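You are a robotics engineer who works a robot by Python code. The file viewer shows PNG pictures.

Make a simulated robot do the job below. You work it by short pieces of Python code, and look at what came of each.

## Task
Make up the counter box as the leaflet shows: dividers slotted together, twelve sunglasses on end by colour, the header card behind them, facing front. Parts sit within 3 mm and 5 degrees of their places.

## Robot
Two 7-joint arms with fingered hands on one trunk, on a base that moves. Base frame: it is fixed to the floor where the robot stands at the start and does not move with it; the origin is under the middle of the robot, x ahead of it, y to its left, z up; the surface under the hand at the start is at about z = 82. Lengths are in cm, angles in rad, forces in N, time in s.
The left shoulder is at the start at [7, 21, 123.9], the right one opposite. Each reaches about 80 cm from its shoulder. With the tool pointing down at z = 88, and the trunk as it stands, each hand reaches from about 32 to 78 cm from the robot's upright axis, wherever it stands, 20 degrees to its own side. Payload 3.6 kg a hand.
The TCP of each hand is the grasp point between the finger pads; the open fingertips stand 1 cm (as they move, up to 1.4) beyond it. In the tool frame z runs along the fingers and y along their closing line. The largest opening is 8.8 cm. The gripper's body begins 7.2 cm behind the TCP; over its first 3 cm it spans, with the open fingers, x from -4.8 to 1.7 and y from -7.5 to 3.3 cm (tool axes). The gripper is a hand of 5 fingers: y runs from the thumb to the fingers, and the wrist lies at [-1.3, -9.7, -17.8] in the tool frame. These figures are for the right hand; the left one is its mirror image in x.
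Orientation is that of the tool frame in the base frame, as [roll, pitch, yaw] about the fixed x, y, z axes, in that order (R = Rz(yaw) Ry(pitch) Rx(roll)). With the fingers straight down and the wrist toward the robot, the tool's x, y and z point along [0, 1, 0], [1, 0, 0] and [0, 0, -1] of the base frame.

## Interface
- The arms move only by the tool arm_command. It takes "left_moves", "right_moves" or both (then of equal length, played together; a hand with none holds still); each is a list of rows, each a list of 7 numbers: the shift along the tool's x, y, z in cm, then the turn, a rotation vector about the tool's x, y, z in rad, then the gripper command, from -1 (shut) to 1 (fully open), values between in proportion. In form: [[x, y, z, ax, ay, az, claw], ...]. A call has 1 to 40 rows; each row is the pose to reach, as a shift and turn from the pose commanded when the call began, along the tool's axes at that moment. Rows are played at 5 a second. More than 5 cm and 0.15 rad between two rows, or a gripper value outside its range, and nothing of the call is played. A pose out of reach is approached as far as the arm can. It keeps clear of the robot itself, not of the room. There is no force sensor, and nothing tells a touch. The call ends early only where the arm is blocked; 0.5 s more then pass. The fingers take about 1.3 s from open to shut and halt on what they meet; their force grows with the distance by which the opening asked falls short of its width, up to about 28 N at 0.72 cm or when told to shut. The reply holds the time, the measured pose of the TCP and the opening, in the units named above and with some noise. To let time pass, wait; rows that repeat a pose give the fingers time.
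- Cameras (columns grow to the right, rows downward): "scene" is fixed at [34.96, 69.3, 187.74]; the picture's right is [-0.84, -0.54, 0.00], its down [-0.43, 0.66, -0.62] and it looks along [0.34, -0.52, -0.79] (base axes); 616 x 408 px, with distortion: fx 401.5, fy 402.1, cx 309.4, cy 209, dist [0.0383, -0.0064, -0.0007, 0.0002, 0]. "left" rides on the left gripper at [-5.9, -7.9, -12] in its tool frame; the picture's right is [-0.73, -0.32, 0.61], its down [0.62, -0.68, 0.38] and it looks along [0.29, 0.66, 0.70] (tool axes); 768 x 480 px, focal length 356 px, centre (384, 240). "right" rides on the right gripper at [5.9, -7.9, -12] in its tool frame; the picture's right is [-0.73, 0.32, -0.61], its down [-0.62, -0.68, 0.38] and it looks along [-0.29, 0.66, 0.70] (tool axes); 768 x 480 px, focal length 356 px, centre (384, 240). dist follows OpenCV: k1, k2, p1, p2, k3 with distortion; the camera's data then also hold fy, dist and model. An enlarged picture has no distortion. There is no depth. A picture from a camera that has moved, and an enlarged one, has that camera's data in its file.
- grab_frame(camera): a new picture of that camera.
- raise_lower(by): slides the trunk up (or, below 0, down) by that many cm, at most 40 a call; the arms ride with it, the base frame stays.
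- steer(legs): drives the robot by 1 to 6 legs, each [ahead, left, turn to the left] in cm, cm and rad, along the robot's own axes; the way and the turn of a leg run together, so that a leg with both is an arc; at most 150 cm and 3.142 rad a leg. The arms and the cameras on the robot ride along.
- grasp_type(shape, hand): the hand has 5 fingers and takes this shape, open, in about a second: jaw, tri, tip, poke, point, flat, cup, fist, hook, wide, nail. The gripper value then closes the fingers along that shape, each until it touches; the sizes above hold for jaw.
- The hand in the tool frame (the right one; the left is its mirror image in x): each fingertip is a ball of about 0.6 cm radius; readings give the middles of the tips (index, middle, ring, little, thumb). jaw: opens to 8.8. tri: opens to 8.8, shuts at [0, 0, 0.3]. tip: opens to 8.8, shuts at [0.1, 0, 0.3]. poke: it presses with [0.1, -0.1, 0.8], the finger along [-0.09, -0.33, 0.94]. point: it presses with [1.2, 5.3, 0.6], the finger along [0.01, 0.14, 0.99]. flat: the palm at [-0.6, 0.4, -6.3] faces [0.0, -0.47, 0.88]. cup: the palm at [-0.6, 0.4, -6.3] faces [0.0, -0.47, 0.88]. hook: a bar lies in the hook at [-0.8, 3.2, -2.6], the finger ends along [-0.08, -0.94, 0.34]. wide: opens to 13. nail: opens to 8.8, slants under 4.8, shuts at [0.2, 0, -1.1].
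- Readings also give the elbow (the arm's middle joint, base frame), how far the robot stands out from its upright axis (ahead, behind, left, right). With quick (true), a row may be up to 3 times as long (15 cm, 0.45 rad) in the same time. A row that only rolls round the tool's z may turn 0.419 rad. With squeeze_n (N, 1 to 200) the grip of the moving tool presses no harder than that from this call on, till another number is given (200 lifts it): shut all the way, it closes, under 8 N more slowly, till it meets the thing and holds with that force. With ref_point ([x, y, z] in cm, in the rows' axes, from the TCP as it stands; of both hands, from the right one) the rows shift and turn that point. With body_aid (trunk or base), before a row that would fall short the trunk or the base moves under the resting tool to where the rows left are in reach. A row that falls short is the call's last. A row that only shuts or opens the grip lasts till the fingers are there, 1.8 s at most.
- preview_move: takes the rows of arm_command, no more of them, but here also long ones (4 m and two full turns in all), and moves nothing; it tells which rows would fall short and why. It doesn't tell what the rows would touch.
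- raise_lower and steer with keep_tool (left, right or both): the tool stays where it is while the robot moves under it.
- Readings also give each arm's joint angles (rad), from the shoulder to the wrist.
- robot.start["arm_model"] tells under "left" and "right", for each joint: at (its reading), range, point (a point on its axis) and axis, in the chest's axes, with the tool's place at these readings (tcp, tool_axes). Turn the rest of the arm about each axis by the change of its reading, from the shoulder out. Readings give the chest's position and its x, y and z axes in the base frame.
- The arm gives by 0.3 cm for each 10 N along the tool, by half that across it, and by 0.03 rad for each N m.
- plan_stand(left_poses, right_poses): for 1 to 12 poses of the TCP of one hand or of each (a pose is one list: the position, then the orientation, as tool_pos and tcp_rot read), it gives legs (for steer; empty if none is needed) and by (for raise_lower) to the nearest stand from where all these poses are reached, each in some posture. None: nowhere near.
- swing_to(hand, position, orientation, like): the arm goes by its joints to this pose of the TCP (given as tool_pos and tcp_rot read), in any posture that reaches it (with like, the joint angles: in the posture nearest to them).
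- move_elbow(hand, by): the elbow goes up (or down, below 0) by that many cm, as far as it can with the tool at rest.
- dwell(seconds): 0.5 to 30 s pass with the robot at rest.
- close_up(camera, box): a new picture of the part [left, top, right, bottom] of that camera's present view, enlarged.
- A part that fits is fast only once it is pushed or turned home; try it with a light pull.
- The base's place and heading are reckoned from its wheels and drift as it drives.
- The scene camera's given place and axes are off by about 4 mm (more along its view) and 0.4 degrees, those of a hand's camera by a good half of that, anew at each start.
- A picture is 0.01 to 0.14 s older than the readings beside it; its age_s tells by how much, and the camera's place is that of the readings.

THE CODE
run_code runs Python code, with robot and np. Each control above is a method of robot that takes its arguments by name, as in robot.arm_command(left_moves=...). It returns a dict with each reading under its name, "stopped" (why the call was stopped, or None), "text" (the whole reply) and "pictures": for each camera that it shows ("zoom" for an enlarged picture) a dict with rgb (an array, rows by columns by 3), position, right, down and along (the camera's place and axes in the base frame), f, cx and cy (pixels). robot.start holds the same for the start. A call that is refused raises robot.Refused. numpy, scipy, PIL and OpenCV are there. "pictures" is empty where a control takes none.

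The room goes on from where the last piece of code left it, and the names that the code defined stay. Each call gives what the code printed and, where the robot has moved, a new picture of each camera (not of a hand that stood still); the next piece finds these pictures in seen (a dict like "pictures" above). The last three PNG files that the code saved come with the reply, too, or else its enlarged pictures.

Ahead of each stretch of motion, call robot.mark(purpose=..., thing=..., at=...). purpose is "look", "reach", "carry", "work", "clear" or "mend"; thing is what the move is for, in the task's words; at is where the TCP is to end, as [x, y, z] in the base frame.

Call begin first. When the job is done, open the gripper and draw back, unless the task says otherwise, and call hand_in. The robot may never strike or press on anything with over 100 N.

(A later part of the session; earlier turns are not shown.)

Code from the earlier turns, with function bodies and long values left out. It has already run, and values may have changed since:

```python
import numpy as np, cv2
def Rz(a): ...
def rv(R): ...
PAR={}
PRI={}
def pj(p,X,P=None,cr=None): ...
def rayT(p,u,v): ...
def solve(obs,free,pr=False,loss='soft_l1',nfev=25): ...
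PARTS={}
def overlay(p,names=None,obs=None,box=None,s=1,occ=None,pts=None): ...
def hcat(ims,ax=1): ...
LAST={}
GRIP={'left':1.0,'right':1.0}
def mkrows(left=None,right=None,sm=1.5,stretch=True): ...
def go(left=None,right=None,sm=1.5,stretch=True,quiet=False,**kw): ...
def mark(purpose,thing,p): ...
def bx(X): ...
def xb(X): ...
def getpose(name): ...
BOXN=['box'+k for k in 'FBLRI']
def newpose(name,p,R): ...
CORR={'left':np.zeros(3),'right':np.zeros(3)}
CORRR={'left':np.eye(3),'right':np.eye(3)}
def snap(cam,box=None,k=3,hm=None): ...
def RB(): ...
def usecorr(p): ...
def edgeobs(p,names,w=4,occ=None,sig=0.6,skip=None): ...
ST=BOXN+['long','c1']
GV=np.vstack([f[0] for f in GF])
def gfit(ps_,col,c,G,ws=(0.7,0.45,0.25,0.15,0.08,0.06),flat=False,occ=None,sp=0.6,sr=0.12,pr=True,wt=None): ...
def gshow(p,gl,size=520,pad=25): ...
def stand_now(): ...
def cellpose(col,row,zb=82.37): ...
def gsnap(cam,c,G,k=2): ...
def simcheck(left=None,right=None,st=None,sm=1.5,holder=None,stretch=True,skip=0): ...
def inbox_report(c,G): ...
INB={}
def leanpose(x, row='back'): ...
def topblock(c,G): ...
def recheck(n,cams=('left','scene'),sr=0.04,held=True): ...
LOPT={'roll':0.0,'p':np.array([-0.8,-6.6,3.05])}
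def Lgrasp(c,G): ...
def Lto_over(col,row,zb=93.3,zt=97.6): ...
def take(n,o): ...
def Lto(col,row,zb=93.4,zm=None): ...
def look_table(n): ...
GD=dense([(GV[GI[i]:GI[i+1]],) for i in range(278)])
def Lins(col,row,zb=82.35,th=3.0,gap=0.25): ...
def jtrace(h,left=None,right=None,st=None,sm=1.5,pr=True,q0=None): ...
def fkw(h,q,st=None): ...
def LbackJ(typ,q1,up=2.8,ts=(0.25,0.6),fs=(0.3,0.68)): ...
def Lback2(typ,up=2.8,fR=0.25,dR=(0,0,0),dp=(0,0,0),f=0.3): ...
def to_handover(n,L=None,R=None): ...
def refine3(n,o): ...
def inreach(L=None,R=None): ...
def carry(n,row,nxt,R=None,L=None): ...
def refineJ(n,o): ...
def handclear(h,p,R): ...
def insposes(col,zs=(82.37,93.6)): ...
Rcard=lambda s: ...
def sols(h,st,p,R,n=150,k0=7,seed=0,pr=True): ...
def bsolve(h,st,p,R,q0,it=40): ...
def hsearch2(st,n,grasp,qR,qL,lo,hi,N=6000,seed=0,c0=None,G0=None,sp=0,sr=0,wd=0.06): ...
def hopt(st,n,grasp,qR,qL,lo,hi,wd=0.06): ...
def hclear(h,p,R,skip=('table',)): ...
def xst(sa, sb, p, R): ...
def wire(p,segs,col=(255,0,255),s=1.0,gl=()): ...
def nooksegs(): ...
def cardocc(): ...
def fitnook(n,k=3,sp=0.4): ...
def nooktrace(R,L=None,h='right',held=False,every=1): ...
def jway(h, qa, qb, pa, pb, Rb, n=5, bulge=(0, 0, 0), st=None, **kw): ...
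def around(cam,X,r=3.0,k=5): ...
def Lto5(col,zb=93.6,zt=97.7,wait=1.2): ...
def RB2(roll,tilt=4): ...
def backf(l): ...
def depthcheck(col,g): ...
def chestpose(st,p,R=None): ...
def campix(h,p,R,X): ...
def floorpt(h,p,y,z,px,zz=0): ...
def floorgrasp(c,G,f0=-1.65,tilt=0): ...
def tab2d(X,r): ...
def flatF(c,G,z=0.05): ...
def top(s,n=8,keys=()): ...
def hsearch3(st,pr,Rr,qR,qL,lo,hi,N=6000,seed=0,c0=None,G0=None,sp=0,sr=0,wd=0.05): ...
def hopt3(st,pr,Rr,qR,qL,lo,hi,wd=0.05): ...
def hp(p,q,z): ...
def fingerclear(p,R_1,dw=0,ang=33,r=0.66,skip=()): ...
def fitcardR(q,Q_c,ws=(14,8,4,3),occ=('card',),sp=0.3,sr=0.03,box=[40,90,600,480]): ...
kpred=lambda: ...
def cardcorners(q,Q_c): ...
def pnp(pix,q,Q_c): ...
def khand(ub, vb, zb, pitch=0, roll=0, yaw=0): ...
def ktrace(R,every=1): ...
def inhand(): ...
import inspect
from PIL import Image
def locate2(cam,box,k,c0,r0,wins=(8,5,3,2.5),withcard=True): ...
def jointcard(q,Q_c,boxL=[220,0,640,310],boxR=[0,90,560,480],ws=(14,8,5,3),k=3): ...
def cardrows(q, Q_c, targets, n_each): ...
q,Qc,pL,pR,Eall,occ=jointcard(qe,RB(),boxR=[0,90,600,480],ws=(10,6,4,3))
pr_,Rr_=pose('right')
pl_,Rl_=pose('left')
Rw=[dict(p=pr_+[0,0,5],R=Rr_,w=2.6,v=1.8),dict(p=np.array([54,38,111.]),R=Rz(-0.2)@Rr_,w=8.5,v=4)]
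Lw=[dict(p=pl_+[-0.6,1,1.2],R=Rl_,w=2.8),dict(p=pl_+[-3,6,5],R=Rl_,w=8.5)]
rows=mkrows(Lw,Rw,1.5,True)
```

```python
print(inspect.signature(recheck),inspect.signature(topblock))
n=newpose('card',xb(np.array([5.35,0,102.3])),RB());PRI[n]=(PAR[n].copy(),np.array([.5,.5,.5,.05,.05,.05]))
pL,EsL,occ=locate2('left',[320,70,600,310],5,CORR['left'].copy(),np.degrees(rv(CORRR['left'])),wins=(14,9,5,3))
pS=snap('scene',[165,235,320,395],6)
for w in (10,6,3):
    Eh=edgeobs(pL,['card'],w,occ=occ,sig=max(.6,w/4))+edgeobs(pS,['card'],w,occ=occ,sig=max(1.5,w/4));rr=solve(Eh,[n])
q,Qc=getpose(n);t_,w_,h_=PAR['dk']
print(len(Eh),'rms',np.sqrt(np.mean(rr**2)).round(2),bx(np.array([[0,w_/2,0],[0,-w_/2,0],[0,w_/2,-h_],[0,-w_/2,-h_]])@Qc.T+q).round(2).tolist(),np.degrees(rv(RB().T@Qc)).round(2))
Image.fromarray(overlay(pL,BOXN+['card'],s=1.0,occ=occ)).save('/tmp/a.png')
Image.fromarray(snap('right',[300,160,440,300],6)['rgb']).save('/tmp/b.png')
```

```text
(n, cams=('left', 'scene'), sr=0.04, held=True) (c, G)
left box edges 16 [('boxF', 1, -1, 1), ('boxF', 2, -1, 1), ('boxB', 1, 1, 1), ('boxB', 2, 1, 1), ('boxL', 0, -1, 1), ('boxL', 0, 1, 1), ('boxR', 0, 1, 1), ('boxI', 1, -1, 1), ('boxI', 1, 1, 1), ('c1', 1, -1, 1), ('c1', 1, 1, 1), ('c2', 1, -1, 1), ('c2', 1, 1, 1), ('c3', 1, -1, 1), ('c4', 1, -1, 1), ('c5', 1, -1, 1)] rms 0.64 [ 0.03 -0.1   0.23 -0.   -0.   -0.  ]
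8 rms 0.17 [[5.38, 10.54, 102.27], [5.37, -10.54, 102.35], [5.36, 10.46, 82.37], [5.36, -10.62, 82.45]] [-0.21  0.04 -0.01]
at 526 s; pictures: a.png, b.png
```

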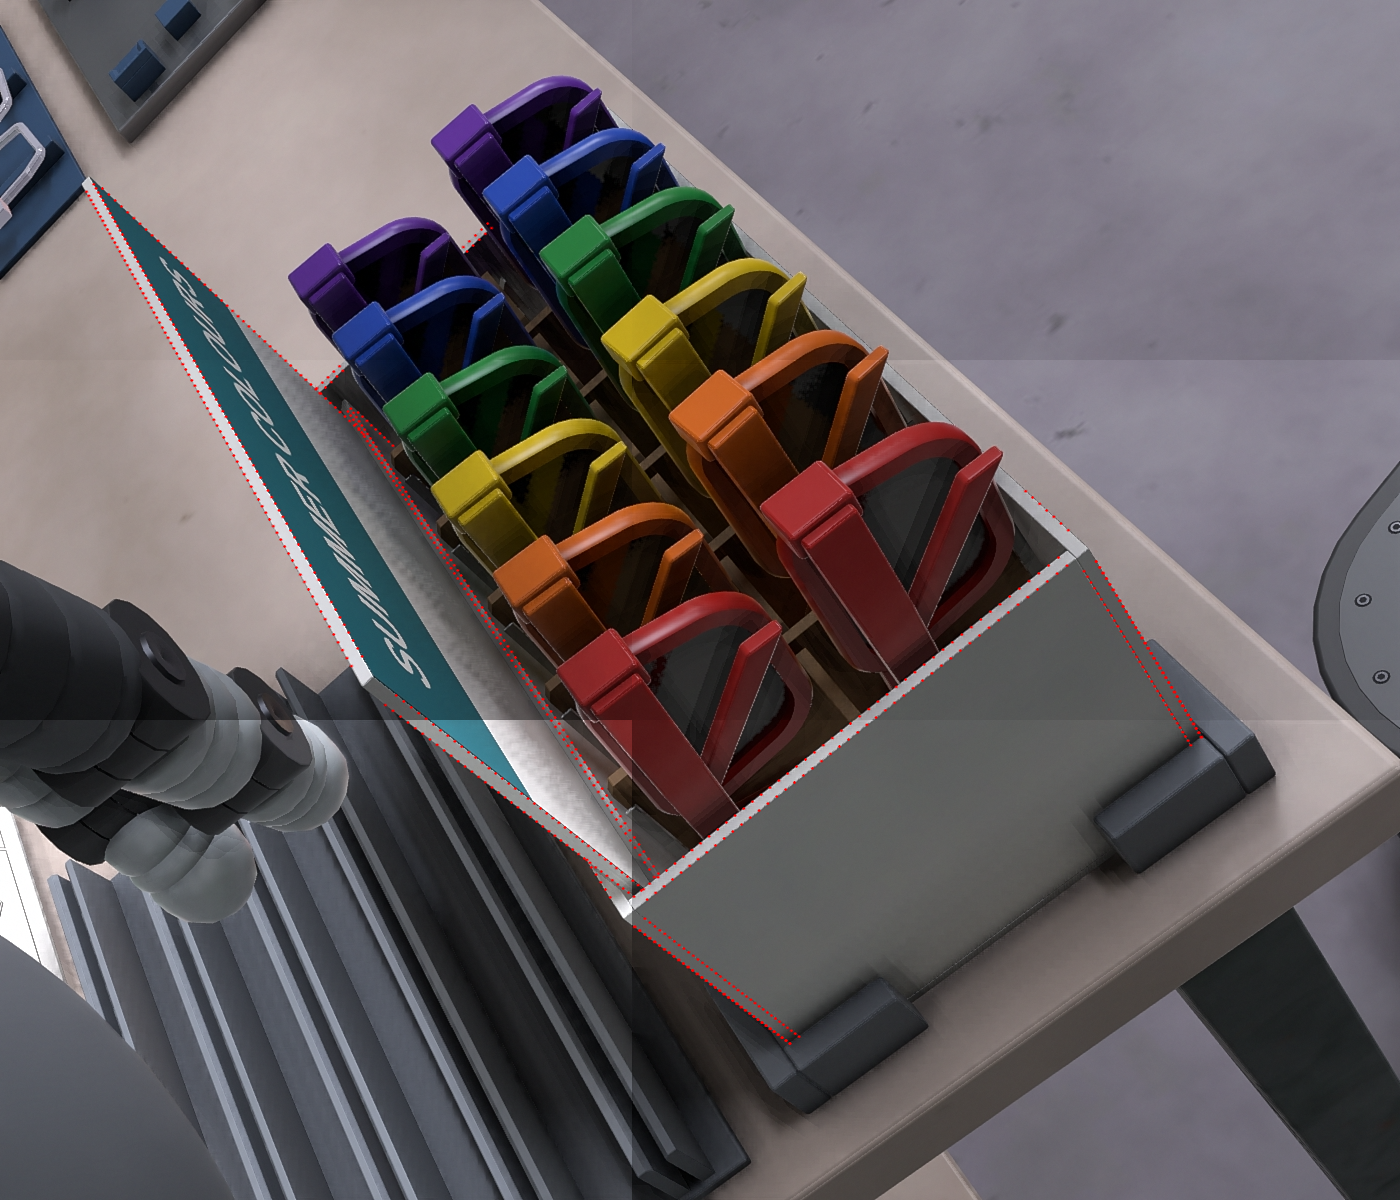

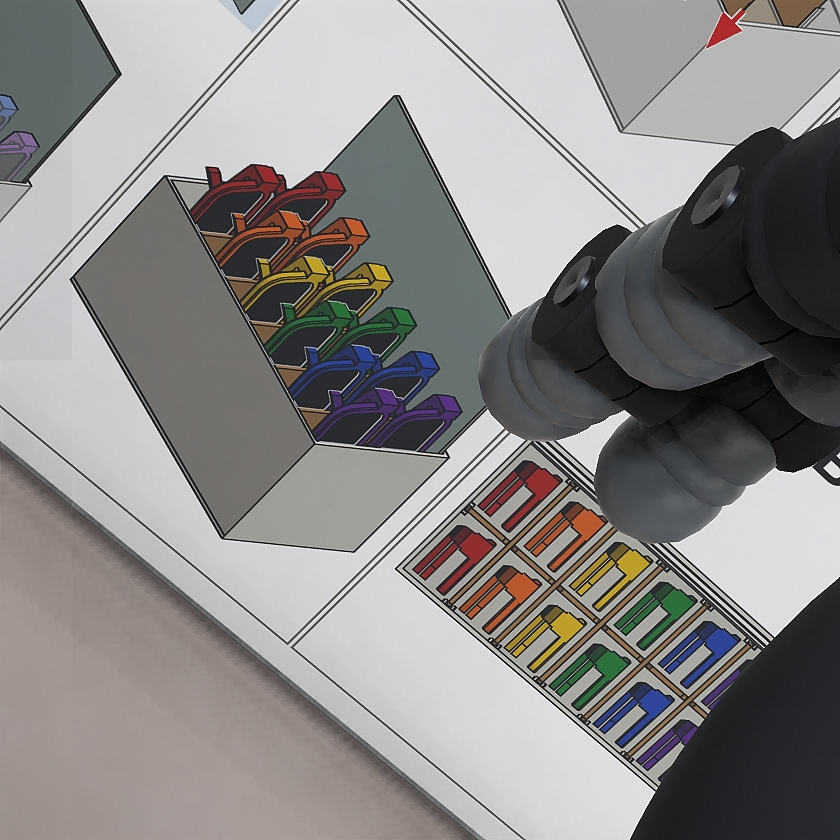

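```python
usecorr(pL)
OLD={k:(c.copy(),G.copy()) for k,(c,G) in INB.items()}
for n_ in list(INB):
    try:
        recheck(n_,held=False);c,G=INB[n_];print('   moved',(c-OLD[n_][0]).round(2),'turned',np.degrees(rv(G@OLD[n_][1].T)).round(1))
    except Exception as e: print(n_,'err',e)
Image.fromarray(snap('scene',[165,235,320,395],5)['rgb']).save('/tmp/a.png')
```

```text
gfit [('left', '81/128', 0.05), ('scene', '99/260', 0.062)] moved [-0.25, 0.01, -0.03] [0.6, 2.0, -1.0] sd [0.03, 0.01, 0.02] [0.1, 0.4, 0.4]
O2 centre [ 1.82  5.43 89.29] low part u -0.16..4.20 v 4.25..6.71 zmin 82.29 rot [ 0.6 -2.4 -1.8]
   moved [-0.27  0.06  0.05] turned [ 0.6  2.  -1. ]
gfit [('left', '70/110', 0.049), ('scene', '121/246', 0.052)] moved [-0.28, -0.02, -0.05] [0.4, 2.3, -1.2] sd [0.05, 0.01, 0.02] [0.1, 0.5, 0.3]
Y1 centre [ 1.75  1.8  89.3 ] low part u -0.29..3.98 v 0.59..3.06 zmin 82.29 rot [ 0.4 -0.9 -2. ]
   moved [-0.3   0.03  0.05] turned [ 0.4  2.3 -1.2]
gfit [('left', '47/104', 0.051), ('scene', '111/203', 0.05)] moved [-0.31, -0.02, -0.08] [-0.2, 2.0, -0.2] sd [0.04, 0.01, 0.02] [0.2, 0.4, 0.4]
G2 centre [ 1.73 -1.81 89.26] low part u -0.26..4.04 v -3.03..-0.63 zmin 82.26 rot [-0.2 -1.6 -0.9]
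   moved [-0.32 -0.01  0.01] turned [-0.2  2.  -0.2]
gfit [('left', '39/101', 0.058), ('scene', '112/223', 0.054)] moved [-0.18, -0.16, 0.04] [0.1, 1.0, -1.2] sd [0.07, 0.01, 0.03] [0.2, 0.7, 0.4]
B1 centre [ 1.87 -5.54 89.37] low part u -0.09..4.29 v -6.78..-4.30 zmin 82.38 rot [ 0.  -2.8 -1.9]
   moved [-0.21 -0.1   0.08] turned [ 0.1  1.  -1.2]
gfit [('left', '44/79', 0.058), ('scene', '88/202', 0.058)] moved [-0.25, -0.1, -0.06] [-0.1, 1.7, -0.6] sd [0.04, 0.02, 0.02] [0.2, 0.4, 0.5]
P1 centre [ 1.78 -9.01 89.28] low part u -0.23..4.06 v -10.23..-7.81 zmin 82.28 rot [-0.  -1.3 -1.3]
   moved [-0.26 -0.07  0.01] turned [-0.1  1.7 -0.6]
gfit [('left', '159/260', 0.052), ('scene', '100/260', 0.069)] moved [0.01, -0.06, -0.08] [0.2, -1.4, 0.2] sd [0.02, 0.01, 0.01] [0.1, 0.3, 0.3]
R2 centre [ 2.02  8.8  89.25] low part u 0.16..4.60 v 7.63..9.97 zmin 82.28 rot [ 0.2 -4.4  0.3]
   moved [ 0.02 -0.07 -0.14] turned [ 0.2 -1.4  0.2]
gfit [('left', '98/154', 0.053), ('scene', '123/260', 0.038)] moved [0.37, -0.14, -0.07] [0.8, -3.4, 2.5] sd [0.02, 0.01, 0.02] [0.1, 0.3, 0.3]
O1 centre [-3.11  5.16 89.26] low part u -4.90..-0.42 v 3.84..6.47 zmin 82.30 rot [ 0.7 -4.6  5.5]
   moved [ 0.43 -0.25 -0.23] turned [ 0.8 -3.4  2.5]
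gfit [('left', '54/108', 0.047), ('scene', '120/253', 0.049)] moved [0.26, -0.1, -0.03] [0.5, -1.4, 1.3] sd [0.04, 0.01, 0.02] [0.1, 0.4, 0.3]
Y2 centre [-3.21  1.79 89.32] low part u -5.08..-0.68 v 0.48..3.06 zmin 82.33 rot [ 0.4 -2.9  4.8]
   moved [ 0.29 -0.15 -0.1 ] turned [ 0.5 -1.4  1.3]
gfit [('left', '67/132', 0.045), ('scene', '129/260', 0.05)] moved [0.04, -0.23, -0.02] [-0.6, 0.4, 0.2] sd [0.03, 0.01, 0.02] [0.1, 0.3, 0.3]
G1 centre [-3.32 -2.03 89.31] low part u -5.30..-0.93 v -3.33..-0.87 zmin 82.32 rot [-0.6 -2.6 -1.8]
   moved [ 0.04 -0.24  0.01] turned [-0.6  0.4  0.2]
gfit [('left', '42/122', 0.041), ('scene', '87/251', 0.061)] moved [0.03, -0.07, -0.17] [-0.0, 1.8, -0.8] sd [0.03, 0.02, 0.03] [0.2, 0.4, 0.4]
B2 centre [-3.32 -5.49 89.18] low part u -5.36..-1.06 v -6.76..-4.23 zmin 82.17 rot [ 0.  -1.4 -2.8]
   moved [ 0.01 -0.03 -0.09] turned [-0.   1.8 -0.8]
gfit [('left', '145/240', 0.059), ('scene', '126/260', 0.062)] moved [0.21, 0.04, -0.07] [0.6, -2.0, 0.3] sd [0.02, 0.01, 0.01] [0.1, 0.2, 0.2]
R1 centre [-3.18  9.04 89.25] low part u -5.04..-0.58 v 7.88..10.25 zmin 82.29 rot [ 0.6 -4.6  0.6]
   moved [ 0.22  0.03 -0.17] turned [ 0.6 -2.   0.3]
gfit [('left', '73/103', 0.051), ('scene', '101/228', 0.035)] moved [0.03, 0.13, -0.06] [0.1, 0.2, 0.3] sd [0.02, 0.02, 0.02] [0.2, 0.3, 0.4]
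P2 centre [-3.35 -8.85 89.28] low part u -5.27..-0.91 v -10.02..-7.68 zmin 82.29 rot [ 0.1 -2.8  0.3]
   moved [ 0.04  0.11 -0.05] turned [0.1 0.2 0.3]
at 526 s; pictures: a.png
```

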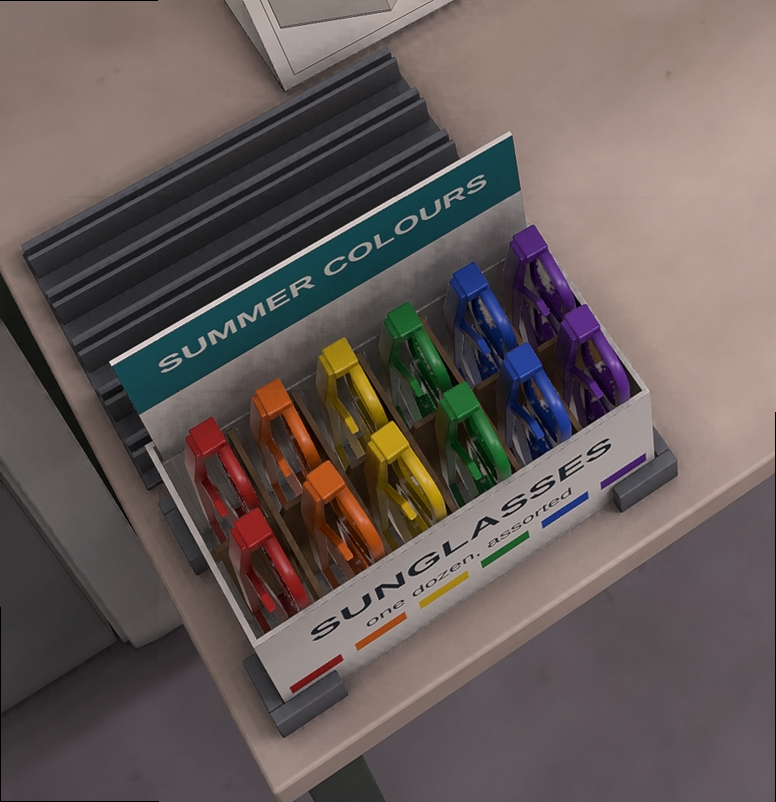

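```python
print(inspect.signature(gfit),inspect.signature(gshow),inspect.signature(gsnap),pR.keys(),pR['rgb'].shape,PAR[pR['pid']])
INB.update({k:(v[0].copy(),v[1].copy()) for k,v in OLD.items()})
pSs=snap('scene',[185,262,308,385],6)
ims=[]
for n_ in ['R1','O1','Y2','R2','O2','Y1']:
    c,G=OLD[n_];pl=gsnap('left',c,G,5);pl['hm']='half'
    ob=[PARTS[m](PAR) for m in ST+['card']]+[(G_,c_+G_@[-1.1,0,2.05],np.array([1.2,7.0,2.05])) for k_,(c_,G_) in OLD.items() if k_!=n_]
    c2,G2,_=gfit([pl,pSs,pR],n_[0],c,G,sp=0.3,sr=0.06,occ=ob,ws=(0.25,0.15,0.1,0.08,0.06,0.06));print(n_,end=' ');inbox_report(c2,G2)
    if n_ in('O1','Y2'): ims+= [gshow(p_,[(c2,G2)],420) for p_ in (pl,pSs,pR)]
print([i.shape for i in ims])
Image.fromarray(hcat(ims[:3])).save('/tmp/a.png');Image.fromarray(hcat(ims[3:])).save('/tmp/b.png')
```

```text
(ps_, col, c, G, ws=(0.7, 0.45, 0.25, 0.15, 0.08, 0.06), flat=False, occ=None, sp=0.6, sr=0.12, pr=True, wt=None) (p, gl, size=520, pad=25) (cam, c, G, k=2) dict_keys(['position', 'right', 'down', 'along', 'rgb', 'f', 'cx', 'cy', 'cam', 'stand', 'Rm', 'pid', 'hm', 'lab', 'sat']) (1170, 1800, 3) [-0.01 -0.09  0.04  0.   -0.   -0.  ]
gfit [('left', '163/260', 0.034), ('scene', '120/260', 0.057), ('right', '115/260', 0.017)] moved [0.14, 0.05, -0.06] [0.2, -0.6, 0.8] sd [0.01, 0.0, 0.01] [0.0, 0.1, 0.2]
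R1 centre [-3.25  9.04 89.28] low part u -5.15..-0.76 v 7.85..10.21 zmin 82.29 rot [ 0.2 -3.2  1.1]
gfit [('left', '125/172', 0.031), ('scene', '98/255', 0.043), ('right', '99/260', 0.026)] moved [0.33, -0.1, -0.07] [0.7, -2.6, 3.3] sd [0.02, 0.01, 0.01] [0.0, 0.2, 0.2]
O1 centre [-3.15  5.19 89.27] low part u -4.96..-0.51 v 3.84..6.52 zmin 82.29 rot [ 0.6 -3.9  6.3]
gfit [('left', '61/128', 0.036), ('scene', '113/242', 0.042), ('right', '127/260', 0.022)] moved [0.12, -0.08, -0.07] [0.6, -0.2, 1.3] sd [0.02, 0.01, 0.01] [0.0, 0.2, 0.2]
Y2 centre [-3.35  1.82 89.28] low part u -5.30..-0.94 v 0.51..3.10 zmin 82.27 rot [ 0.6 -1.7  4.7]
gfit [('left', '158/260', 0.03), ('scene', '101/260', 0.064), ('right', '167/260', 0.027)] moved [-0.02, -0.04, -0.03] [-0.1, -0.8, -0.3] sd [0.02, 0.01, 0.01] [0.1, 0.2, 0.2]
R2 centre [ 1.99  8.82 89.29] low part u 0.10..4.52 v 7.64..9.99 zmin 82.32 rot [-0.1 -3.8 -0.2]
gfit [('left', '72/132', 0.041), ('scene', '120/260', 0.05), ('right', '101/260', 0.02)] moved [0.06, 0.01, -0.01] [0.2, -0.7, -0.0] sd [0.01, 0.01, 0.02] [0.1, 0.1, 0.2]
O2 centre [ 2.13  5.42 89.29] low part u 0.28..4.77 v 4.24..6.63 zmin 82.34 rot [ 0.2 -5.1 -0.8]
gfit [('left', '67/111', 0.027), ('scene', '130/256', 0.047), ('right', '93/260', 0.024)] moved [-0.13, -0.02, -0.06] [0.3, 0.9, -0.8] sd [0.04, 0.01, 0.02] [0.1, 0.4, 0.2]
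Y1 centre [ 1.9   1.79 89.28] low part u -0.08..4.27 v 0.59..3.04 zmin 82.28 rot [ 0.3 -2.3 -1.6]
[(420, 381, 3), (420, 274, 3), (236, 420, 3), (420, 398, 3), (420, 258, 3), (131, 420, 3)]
at 526 s; pictures: a.png, b.png
```

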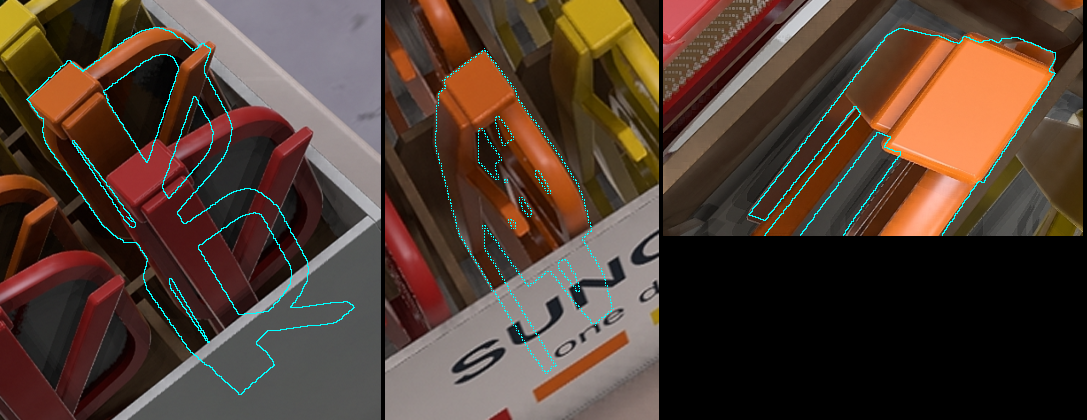

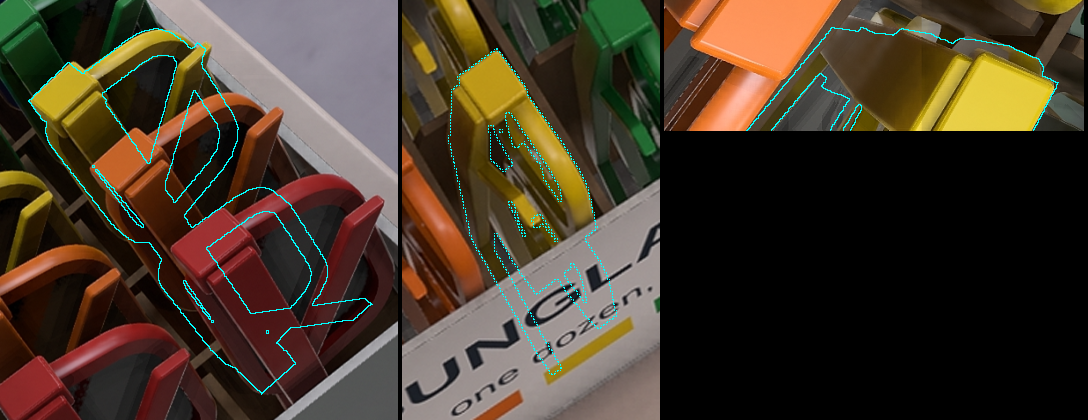

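```python
import cv2
def rect_top(p,z,u0=-6.5,u1=5.5,v0=11,v1=-11,s=60):
    us=np.arange(u1,u0,-1/s);vs=np.arange(v0,v1,-1/s);U_,V_=np.meshgrid(us,vs,indexing='ij')
    X=xb(np.stack([U_.ravel(),V_.ravel(),np.full(U_.size,z)],1));px=pj(p,X).astype(np.float32)
    return cv2.remap(p['rgb'],px[:,0].reshape(U_.shape),px[:,1].reshape(U_.shape),cv2.INTER_CUBIC)
print({k:topblock(*v).round(2).tolist() for k,v in OLD.items()})
a=rect_top(pR,96.35,u0=-6,u1=4.5,v0=11,v1=-1,s=110)
for v in np.arange(-1,11,1.0): a[:,int((11-v)*110)-1:int((11-v)*110)][::4]=[0,255,255]
Image.fromarray(a).save('/tmp/a.png')
a=rect_top(pSs,96.35,u0=-7,u1=4.5,v0=11,v1=-11,s=70)
for v in np.arange(-11,11,1.0): a[:,int((11-v)*70)-1:int((11-v)*70)][::4]=[0,255,255]
Image.fromarray(a).save('/tmp/b.png')
```

```text
{'O2': [2.75, 4.84, 96.4], 'Y1': [2.86, 1.24, 96.41], 'G2': [2.83, -2.36, 96.41], 'B1': [2.82, -5.96, 96.41], 'P1': [2.89, -9.49, 96.41], 'R2': [2.88, 8.31, 96.41], 'O1': [-2.36, 4.85, 96.4], 'Y2': [-2.39, 1.44, 96.4], 'G1': [-2.51, -2.38, 96.41], 'B2': [-2.53, -6.01, 96.41], 'R1': [-2.48, 8.46, 96.41], 'P2': [-2.51, -9.51, 96.41]}
at 526 s; pictures: a.png, b.png
```

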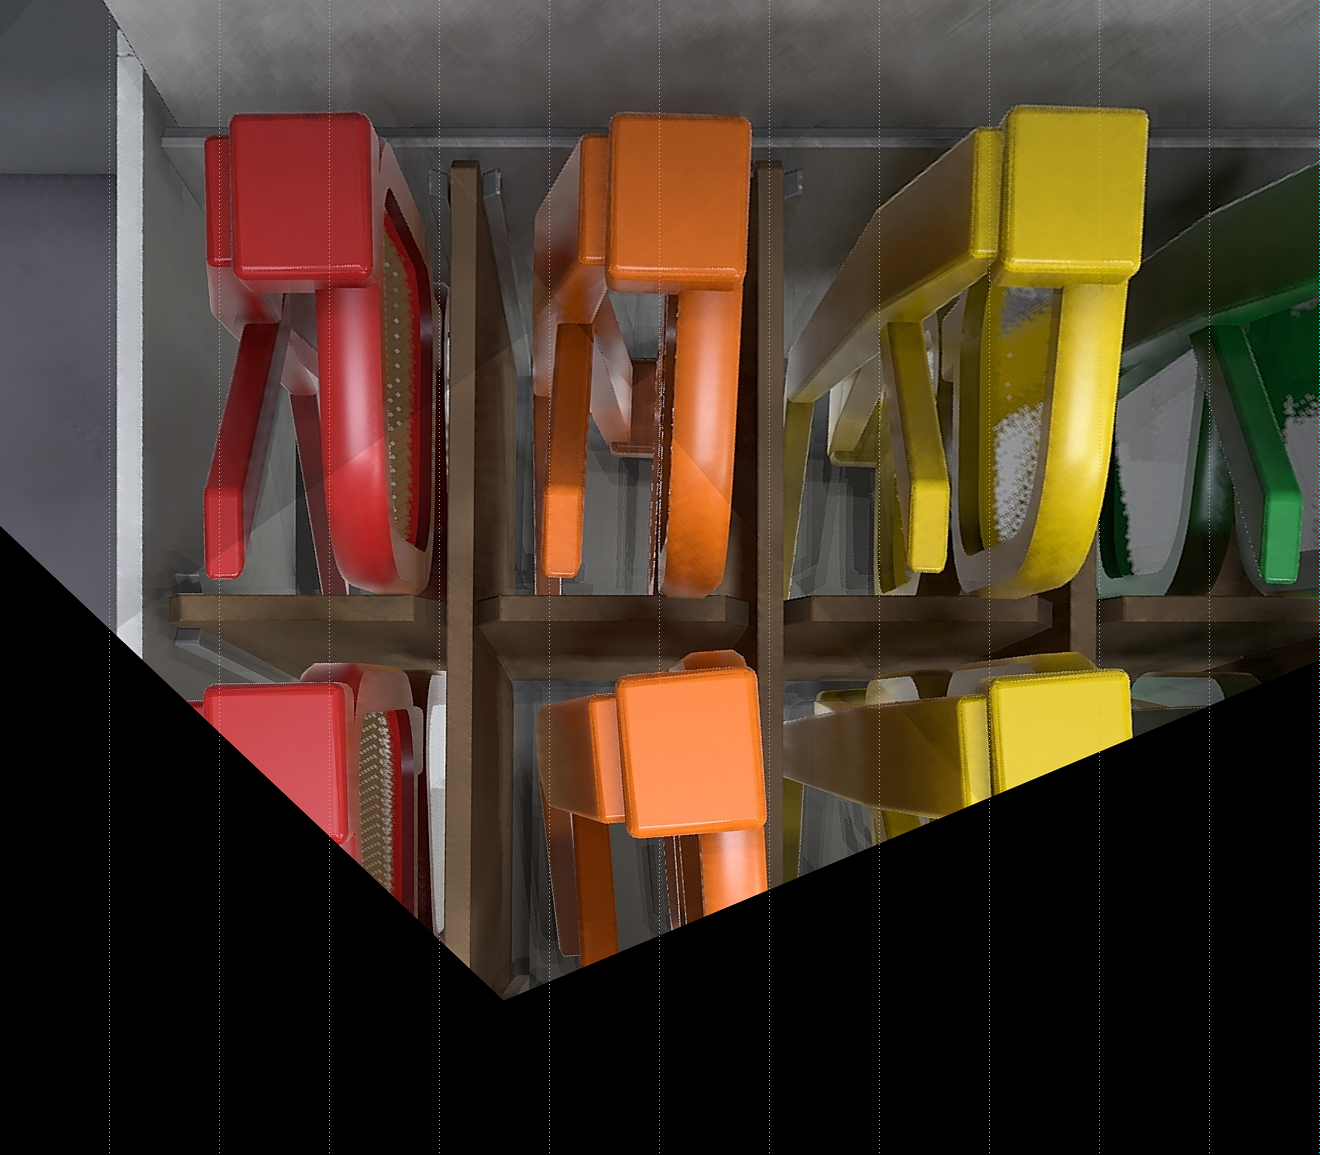

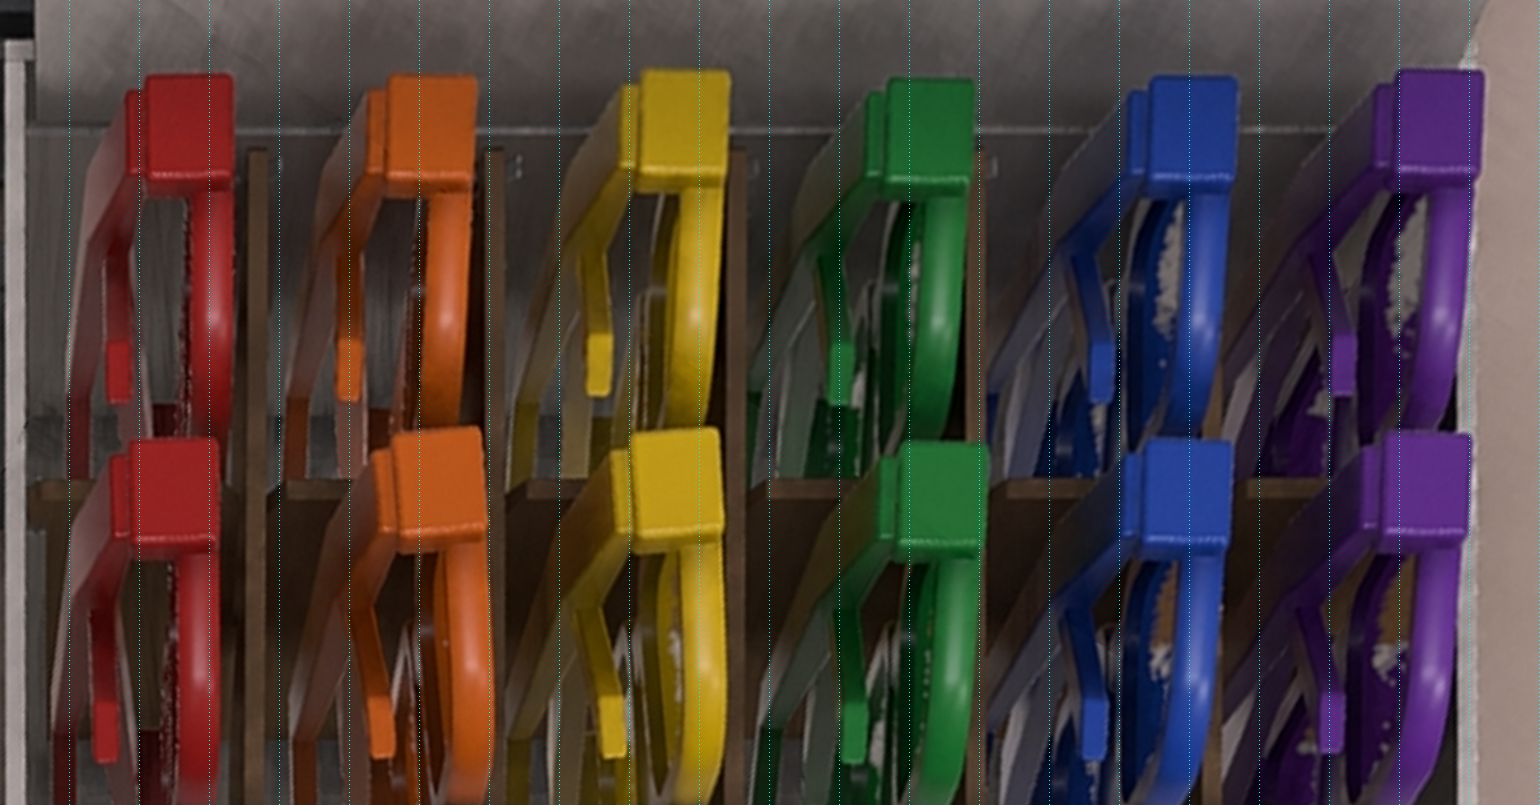

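```python
import types
names=[k for k,v in globals().items() if isinstance(v,types.FunctionType) and v.__code__.co_filename.startswith('code')]
def cn(k):
    try: return int(globals()[k].__code__.co_filename[4:])
    except: return -1
names.sort(key=cn)
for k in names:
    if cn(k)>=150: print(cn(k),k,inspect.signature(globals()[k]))
```

```text
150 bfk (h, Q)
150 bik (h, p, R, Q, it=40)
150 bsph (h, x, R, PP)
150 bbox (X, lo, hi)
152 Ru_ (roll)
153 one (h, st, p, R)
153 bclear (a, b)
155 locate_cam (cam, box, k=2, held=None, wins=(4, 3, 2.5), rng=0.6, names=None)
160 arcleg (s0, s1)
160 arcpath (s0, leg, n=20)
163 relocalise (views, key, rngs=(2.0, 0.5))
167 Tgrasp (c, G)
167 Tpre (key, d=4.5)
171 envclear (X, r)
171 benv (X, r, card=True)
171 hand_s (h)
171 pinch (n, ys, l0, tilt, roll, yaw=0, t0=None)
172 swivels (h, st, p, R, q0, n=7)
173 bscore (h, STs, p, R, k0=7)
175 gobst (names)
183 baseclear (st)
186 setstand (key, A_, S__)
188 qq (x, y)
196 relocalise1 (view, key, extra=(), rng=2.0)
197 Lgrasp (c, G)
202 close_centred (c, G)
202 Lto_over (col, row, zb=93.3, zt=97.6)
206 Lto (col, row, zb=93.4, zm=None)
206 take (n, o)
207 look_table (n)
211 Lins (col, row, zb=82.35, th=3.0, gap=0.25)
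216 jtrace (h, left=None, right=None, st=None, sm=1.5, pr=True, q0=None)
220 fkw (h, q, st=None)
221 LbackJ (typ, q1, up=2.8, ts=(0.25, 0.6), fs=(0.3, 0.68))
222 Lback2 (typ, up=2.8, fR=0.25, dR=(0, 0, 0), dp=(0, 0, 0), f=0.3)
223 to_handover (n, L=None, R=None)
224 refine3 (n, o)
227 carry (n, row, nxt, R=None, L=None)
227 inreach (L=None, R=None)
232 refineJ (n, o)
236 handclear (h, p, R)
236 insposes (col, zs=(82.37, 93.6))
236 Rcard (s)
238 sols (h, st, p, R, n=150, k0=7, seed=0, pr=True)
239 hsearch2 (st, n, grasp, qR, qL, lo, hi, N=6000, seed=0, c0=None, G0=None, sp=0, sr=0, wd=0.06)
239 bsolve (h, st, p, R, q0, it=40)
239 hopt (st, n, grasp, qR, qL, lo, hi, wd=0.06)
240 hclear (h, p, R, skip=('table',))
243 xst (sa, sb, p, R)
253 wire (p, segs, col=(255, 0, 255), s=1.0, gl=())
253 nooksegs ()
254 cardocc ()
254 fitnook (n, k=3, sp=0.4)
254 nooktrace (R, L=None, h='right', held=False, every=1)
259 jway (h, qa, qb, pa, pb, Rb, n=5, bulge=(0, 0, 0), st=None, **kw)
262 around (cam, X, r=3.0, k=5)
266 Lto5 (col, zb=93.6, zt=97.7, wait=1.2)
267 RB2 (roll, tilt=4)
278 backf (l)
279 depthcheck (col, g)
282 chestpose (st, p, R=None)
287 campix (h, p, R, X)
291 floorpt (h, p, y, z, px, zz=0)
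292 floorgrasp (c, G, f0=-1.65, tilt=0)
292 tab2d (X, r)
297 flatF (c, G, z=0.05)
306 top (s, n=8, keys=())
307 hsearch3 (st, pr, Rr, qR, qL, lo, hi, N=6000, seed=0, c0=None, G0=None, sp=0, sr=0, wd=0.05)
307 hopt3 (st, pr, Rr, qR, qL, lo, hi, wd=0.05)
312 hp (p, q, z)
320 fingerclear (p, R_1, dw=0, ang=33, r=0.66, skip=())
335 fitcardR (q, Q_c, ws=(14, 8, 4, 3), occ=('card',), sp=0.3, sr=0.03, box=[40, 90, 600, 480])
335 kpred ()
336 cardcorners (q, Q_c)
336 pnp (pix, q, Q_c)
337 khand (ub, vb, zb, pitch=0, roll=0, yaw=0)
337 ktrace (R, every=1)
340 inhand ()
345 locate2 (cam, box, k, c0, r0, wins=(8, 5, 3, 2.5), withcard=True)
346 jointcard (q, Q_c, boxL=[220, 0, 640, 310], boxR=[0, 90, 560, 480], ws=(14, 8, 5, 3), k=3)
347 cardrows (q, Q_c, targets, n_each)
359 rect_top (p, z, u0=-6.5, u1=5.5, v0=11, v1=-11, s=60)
at 526 s; pictures: none, as the robot has not moved
```

```python
import linecache,os,glob
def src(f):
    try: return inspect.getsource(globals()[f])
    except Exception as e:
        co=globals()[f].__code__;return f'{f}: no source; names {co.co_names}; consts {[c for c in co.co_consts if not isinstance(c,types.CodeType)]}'
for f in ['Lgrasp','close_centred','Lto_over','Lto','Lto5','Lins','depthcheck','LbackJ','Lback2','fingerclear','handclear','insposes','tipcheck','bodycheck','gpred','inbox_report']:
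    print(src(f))
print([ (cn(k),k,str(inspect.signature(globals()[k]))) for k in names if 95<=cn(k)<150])
```

```text
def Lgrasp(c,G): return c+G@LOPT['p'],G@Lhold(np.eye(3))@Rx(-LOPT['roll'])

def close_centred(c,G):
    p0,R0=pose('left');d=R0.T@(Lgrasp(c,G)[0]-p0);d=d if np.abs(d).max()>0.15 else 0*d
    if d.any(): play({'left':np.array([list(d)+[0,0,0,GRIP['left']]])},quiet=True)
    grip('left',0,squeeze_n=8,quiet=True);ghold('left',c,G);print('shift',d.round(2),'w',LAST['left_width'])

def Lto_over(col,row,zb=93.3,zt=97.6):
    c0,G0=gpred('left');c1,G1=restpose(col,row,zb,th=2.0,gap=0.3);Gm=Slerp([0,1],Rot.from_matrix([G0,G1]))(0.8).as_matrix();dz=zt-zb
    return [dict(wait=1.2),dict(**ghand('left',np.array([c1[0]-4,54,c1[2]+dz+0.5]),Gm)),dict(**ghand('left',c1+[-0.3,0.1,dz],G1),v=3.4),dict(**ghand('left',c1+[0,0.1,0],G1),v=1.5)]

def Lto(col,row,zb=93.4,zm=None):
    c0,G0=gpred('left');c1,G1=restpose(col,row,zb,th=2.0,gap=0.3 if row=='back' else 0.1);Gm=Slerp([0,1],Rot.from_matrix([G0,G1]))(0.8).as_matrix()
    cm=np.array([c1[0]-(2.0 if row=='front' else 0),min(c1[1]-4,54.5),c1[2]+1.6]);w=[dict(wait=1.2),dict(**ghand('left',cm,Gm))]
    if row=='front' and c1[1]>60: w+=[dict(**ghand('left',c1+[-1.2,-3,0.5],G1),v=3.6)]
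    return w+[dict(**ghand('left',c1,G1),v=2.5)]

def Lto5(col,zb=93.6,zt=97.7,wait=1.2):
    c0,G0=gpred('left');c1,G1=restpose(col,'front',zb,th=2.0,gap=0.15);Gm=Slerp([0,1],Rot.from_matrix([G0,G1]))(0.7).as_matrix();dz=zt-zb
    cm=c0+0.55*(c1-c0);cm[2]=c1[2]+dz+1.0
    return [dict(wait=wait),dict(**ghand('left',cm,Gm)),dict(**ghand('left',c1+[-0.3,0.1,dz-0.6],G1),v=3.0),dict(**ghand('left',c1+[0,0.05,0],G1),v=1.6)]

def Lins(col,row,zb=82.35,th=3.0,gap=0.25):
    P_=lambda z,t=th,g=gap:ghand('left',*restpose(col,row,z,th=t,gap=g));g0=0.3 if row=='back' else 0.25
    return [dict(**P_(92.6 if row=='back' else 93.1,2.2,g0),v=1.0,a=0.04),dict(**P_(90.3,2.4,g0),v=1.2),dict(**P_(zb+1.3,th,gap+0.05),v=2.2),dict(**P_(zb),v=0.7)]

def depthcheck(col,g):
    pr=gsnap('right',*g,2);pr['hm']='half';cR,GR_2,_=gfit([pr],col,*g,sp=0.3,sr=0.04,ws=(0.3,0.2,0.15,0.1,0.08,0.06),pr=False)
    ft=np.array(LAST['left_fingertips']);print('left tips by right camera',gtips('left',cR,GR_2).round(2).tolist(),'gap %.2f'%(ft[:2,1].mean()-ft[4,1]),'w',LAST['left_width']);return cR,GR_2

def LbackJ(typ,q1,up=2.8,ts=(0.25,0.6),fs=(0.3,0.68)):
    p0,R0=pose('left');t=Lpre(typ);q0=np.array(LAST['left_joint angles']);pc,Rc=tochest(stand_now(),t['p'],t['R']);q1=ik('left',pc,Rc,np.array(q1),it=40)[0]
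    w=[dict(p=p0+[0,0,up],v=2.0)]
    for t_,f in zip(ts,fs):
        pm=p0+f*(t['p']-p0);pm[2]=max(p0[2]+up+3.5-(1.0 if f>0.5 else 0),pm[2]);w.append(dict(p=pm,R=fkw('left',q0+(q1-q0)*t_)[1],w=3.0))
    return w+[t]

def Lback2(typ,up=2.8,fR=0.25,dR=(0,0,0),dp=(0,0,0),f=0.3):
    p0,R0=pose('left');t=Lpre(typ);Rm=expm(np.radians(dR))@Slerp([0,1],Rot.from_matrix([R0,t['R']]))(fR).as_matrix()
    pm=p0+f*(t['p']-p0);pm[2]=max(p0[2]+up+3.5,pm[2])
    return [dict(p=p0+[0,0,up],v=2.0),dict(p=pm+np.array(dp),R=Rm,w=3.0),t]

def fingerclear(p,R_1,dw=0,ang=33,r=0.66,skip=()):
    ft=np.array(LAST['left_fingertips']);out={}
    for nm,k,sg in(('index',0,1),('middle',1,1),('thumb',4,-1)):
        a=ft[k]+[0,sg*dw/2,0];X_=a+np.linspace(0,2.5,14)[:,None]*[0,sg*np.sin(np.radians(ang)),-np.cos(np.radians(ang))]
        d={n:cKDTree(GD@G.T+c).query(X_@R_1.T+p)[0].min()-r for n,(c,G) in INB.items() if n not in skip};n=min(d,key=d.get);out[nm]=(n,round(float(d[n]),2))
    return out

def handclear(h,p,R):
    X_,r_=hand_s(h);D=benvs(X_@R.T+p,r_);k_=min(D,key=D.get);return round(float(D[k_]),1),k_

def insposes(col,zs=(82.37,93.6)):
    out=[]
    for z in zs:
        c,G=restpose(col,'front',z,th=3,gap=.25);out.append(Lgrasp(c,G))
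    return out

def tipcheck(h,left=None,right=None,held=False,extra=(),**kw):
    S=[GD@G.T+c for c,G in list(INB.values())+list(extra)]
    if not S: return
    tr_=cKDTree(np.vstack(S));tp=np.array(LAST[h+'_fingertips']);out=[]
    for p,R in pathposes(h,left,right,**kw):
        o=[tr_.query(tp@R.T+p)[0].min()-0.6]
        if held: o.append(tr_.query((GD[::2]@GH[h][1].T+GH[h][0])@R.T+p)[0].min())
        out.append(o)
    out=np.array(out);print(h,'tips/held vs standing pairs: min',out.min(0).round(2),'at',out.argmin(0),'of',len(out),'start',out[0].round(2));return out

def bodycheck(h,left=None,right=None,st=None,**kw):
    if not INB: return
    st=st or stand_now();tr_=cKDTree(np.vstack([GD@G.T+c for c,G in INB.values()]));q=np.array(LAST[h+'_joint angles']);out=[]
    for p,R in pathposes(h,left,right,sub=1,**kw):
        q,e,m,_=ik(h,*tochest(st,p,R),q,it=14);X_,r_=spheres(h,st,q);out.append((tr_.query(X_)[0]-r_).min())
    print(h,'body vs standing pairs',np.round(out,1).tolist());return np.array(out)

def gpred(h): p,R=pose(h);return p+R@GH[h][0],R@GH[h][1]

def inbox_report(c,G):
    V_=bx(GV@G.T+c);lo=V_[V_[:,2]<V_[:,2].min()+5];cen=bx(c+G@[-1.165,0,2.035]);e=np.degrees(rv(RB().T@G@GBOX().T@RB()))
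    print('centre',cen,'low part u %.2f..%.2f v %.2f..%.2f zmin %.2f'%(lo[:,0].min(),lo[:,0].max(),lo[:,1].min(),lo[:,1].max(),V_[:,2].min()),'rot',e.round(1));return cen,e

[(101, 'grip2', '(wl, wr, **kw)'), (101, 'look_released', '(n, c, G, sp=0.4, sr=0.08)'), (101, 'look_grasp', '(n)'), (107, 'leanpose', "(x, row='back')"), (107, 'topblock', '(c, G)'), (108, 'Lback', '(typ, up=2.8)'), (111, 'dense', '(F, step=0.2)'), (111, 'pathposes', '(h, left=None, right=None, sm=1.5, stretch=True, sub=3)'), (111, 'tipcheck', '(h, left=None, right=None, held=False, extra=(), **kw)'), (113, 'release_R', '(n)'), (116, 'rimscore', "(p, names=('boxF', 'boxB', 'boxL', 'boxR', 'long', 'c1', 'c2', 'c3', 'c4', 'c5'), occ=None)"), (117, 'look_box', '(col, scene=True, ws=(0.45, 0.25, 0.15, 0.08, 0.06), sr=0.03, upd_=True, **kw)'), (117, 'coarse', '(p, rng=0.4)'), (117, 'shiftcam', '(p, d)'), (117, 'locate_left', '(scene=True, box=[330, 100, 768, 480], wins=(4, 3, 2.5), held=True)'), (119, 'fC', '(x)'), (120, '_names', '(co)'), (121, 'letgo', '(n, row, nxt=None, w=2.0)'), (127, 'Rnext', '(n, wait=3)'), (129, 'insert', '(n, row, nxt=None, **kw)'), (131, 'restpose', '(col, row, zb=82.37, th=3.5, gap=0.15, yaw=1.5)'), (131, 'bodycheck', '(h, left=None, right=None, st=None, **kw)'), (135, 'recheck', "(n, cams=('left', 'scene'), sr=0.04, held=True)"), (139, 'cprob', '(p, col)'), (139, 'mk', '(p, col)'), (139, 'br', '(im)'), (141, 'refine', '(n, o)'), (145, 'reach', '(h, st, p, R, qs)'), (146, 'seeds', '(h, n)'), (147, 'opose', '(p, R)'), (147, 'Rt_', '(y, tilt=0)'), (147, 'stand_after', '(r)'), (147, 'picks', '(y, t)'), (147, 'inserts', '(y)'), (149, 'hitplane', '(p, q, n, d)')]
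at 526 s; pictures: none, as the robot has not moved
```

```python
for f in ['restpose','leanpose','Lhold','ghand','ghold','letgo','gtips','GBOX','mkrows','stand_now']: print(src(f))
print(LOPT, GRIP, {k:LAST[k] for k in LAST if 'shape' in k or 'grasp' in k}, LAST['left_fingertips'], LAST['right_fingertips'])
print(stand_now())
for n_ in ['O1','Y2']:
    p_,R_=Lgrasp(*OLD[n_]);print(n_,p_.round(2),R_.round(3).T.tolist(), bx(p_).round(2))
    try: sols('left',stand_now(),p_,R_)
    except Exception as e: print('sols',e)
print(np.array(LAST['left_joint angles']), [j['range'] for j in robot.start['arm_model']['left']['joints']] if 'joints' in robot.start['arm_model']['left'] else robot.start['arm_model']['left'].keys())
```

```text
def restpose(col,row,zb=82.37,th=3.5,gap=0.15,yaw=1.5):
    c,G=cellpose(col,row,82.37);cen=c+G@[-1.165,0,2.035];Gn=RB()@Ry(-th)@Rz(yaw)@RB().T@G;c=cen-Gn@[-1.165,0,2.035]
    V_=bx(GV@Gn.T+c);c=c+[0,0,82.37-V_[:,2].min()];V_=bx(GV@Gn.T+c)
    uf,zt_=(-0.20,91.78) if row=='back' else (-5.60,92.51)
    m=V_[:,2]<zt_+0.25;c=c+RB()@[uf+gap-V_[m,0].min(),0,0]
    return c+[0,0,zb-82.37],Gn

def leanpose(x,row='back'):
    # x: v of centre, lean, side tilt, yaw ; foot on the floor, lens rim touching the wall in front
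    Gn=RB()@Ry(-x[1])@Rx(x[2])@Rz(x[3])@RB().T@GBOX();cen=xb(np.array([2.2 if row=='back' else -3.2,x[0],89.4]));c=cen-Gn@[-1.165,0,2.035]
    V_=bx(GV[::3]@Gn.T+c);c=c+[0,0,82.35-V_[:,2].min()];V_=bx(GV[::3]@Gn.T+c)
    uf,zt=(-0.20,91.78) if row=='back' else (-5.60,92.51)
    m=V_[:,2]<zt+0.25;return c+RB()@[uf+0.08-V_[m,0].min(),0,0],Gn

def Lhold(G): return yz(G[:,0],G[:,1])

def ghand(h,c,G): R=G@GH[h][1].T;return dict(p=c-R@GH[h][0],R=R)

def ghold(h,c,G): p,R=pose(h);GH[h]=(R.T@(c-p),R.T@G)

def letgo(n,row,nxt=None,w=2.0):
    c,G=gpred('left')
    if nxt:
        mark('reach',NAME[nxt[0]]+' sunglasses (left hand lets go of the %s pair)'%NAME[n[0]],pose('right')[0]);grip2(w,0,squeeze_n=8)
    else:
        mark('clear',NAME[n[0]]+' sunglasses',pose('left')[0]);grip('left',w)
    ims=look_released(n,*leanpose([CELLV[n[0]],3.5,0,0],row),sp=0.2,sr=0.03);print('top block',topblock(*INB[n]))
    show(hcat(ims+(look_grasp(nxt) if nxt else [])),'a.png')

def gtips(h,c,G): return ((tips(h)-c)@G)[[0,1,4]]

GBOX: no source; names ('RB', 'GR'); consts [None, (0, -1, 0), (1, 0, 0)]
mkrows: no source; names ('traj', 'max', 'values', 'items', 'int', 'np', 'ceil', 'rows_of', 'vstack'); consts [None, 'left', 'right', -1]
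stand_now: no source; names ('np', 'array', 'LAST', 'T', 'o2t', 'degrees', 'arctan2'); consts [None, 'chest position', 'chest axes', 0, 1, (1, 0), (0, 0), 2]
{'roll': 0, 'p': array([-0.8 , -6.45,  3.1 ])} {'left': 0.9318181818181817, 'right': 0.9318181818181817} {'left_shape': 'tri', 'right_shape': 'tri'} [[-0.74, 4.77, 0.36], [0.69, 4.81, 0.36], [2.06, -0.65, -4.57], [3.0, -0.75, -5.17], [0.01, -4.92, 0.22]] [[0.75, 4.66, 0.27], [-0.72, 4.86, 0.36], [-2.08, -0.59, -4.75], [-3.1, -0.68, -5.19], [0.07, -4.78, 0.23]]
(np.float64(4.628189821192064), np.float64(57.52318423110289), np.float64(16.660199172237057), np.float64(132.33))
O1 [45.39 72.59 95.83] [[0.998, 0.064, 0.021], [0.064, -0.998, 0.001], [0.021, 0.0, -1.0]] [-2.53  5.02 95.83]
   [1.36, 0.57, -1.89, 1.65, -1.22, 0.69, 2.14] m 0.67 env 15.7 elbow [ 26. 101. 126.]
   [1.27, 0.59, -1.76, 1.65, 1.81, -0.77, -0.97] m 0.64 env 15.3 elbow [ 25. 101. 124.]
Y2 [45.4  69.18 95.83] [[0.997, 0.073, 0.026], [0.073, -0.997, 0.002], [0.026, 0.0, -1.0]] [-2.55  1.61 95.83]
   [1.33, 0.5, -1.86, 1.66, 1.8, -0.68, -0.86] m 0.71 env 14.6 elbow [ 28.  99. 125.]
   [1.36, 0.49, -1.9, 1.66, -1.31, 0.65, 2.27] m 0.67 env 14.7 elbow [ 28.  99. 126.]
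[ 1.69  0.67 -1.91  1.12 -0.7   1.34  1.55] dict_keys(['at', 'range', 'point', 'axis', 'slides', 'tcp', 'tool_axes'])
at 526 s; pictures: none, as the robot has not moved
```

```python
for row in('back','front'):
    c,G=cellpose('O',row,82.37);print(row,'nominal centre',bx(c+G@[-1.165,0,2.035]).round(2),'top block',topblock(c,G).round(2));V_=bx(GV@G.T+c);print(V_.min(0).round(2),V_.max(0).round(2))
    for th in(0,1,2,3,4,5):
        c,G=leanpose([5.4,th,0,0],row);print('  lean',th,'centre',bx(c+G@[-1.165,0,2.035]).round(2),'top block',topblock(c,G).round(2))
o_,r_=rayT(pR,900,600);print('cam',bx(o_))
a=rect_top(pR,83.6,u0=-1.5,u1=6.5,v0=11,v1=0,s=140)
for u in np.arange(-1,6.5,1.0): a[int((6.5-u)*140),::4]=[0,255,255]
Image.fromarray(a).save('/tmp/a.png')
# model side view
c,G=cellpose('O','back',82.37);V_=bx(GD@G.T+c)
im=np.full((900,900,3),255,np.uint8)
for x in V_:
    cv2.circle(im,(int(100+(5-x[0])*55),int(880-(x[2]-82)*55)),1,(0,0,0),-1);cv2.circle(im,(int(550+(7.2-x[1])*55),int(880-(x[2]-82)*55)),1,(0,0,0),-1)
Image.fromarray(im).save('/tmp/b.png')
```

```text
back nominal centre [ 2.33  5.4  89.39] top block [ 3.56  4.86 96.41]
[ 0.29  4.23 82.37] [ 4.5   6.57 96.41]
  lean 0 centre [ 1.92  5.4  89.37] top block [ 3.15  4.86 96.39]
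  lean 1 centre [ 1.95  5.4  89.36] top block [ 3.06  4.86 96.4 ]
  lean 2 centre [ 1.99  5.4  89.35] top block [ 2.98  4.86 96.41]
  lean 3 centre [ 2.02  5.4  89.33] top block [ 2.89  4.85 96.41]
  lean 4 centre [ 2.06  5.4  89.31] top block [ 2.8   4.86 96.4 ]
  lean 5 centre [ 2.09  5.4  89.3 ] top block [ 2.71  4.86 96.4 ]
front nominal centre [-3.05  5.4  89.39] top block [-1.82  4.86 96.41]
[-5.09  4.23 82.37] [-0.88  6.57 96.41]
  lean 0 centre [-3.48  5.4  89.37] top block [-2.25  4.86 96.39]
  lean 1 centre [-3.45  5.4  89.36] top block [-2.34  4.85 96.4 ]
  lean 2 centre [-3.41  5.4  89.35] top block [-2.42  4.85 96.41]
  lean 3 centre [-3.38  5.4  89.33] top block [-2.51  4.85 96.41]
  lean 4 centre [-3.34  5.4  89.31] top block [-2.6   4.86 96.4 ]
  lean 5 centre [-3.31  5.4  89.3 ] top block [-2.69  4.86 96.4 ]
cam [ -3.18   5.48 113.47]
at 526 s; pictures: a.png, b.png
```

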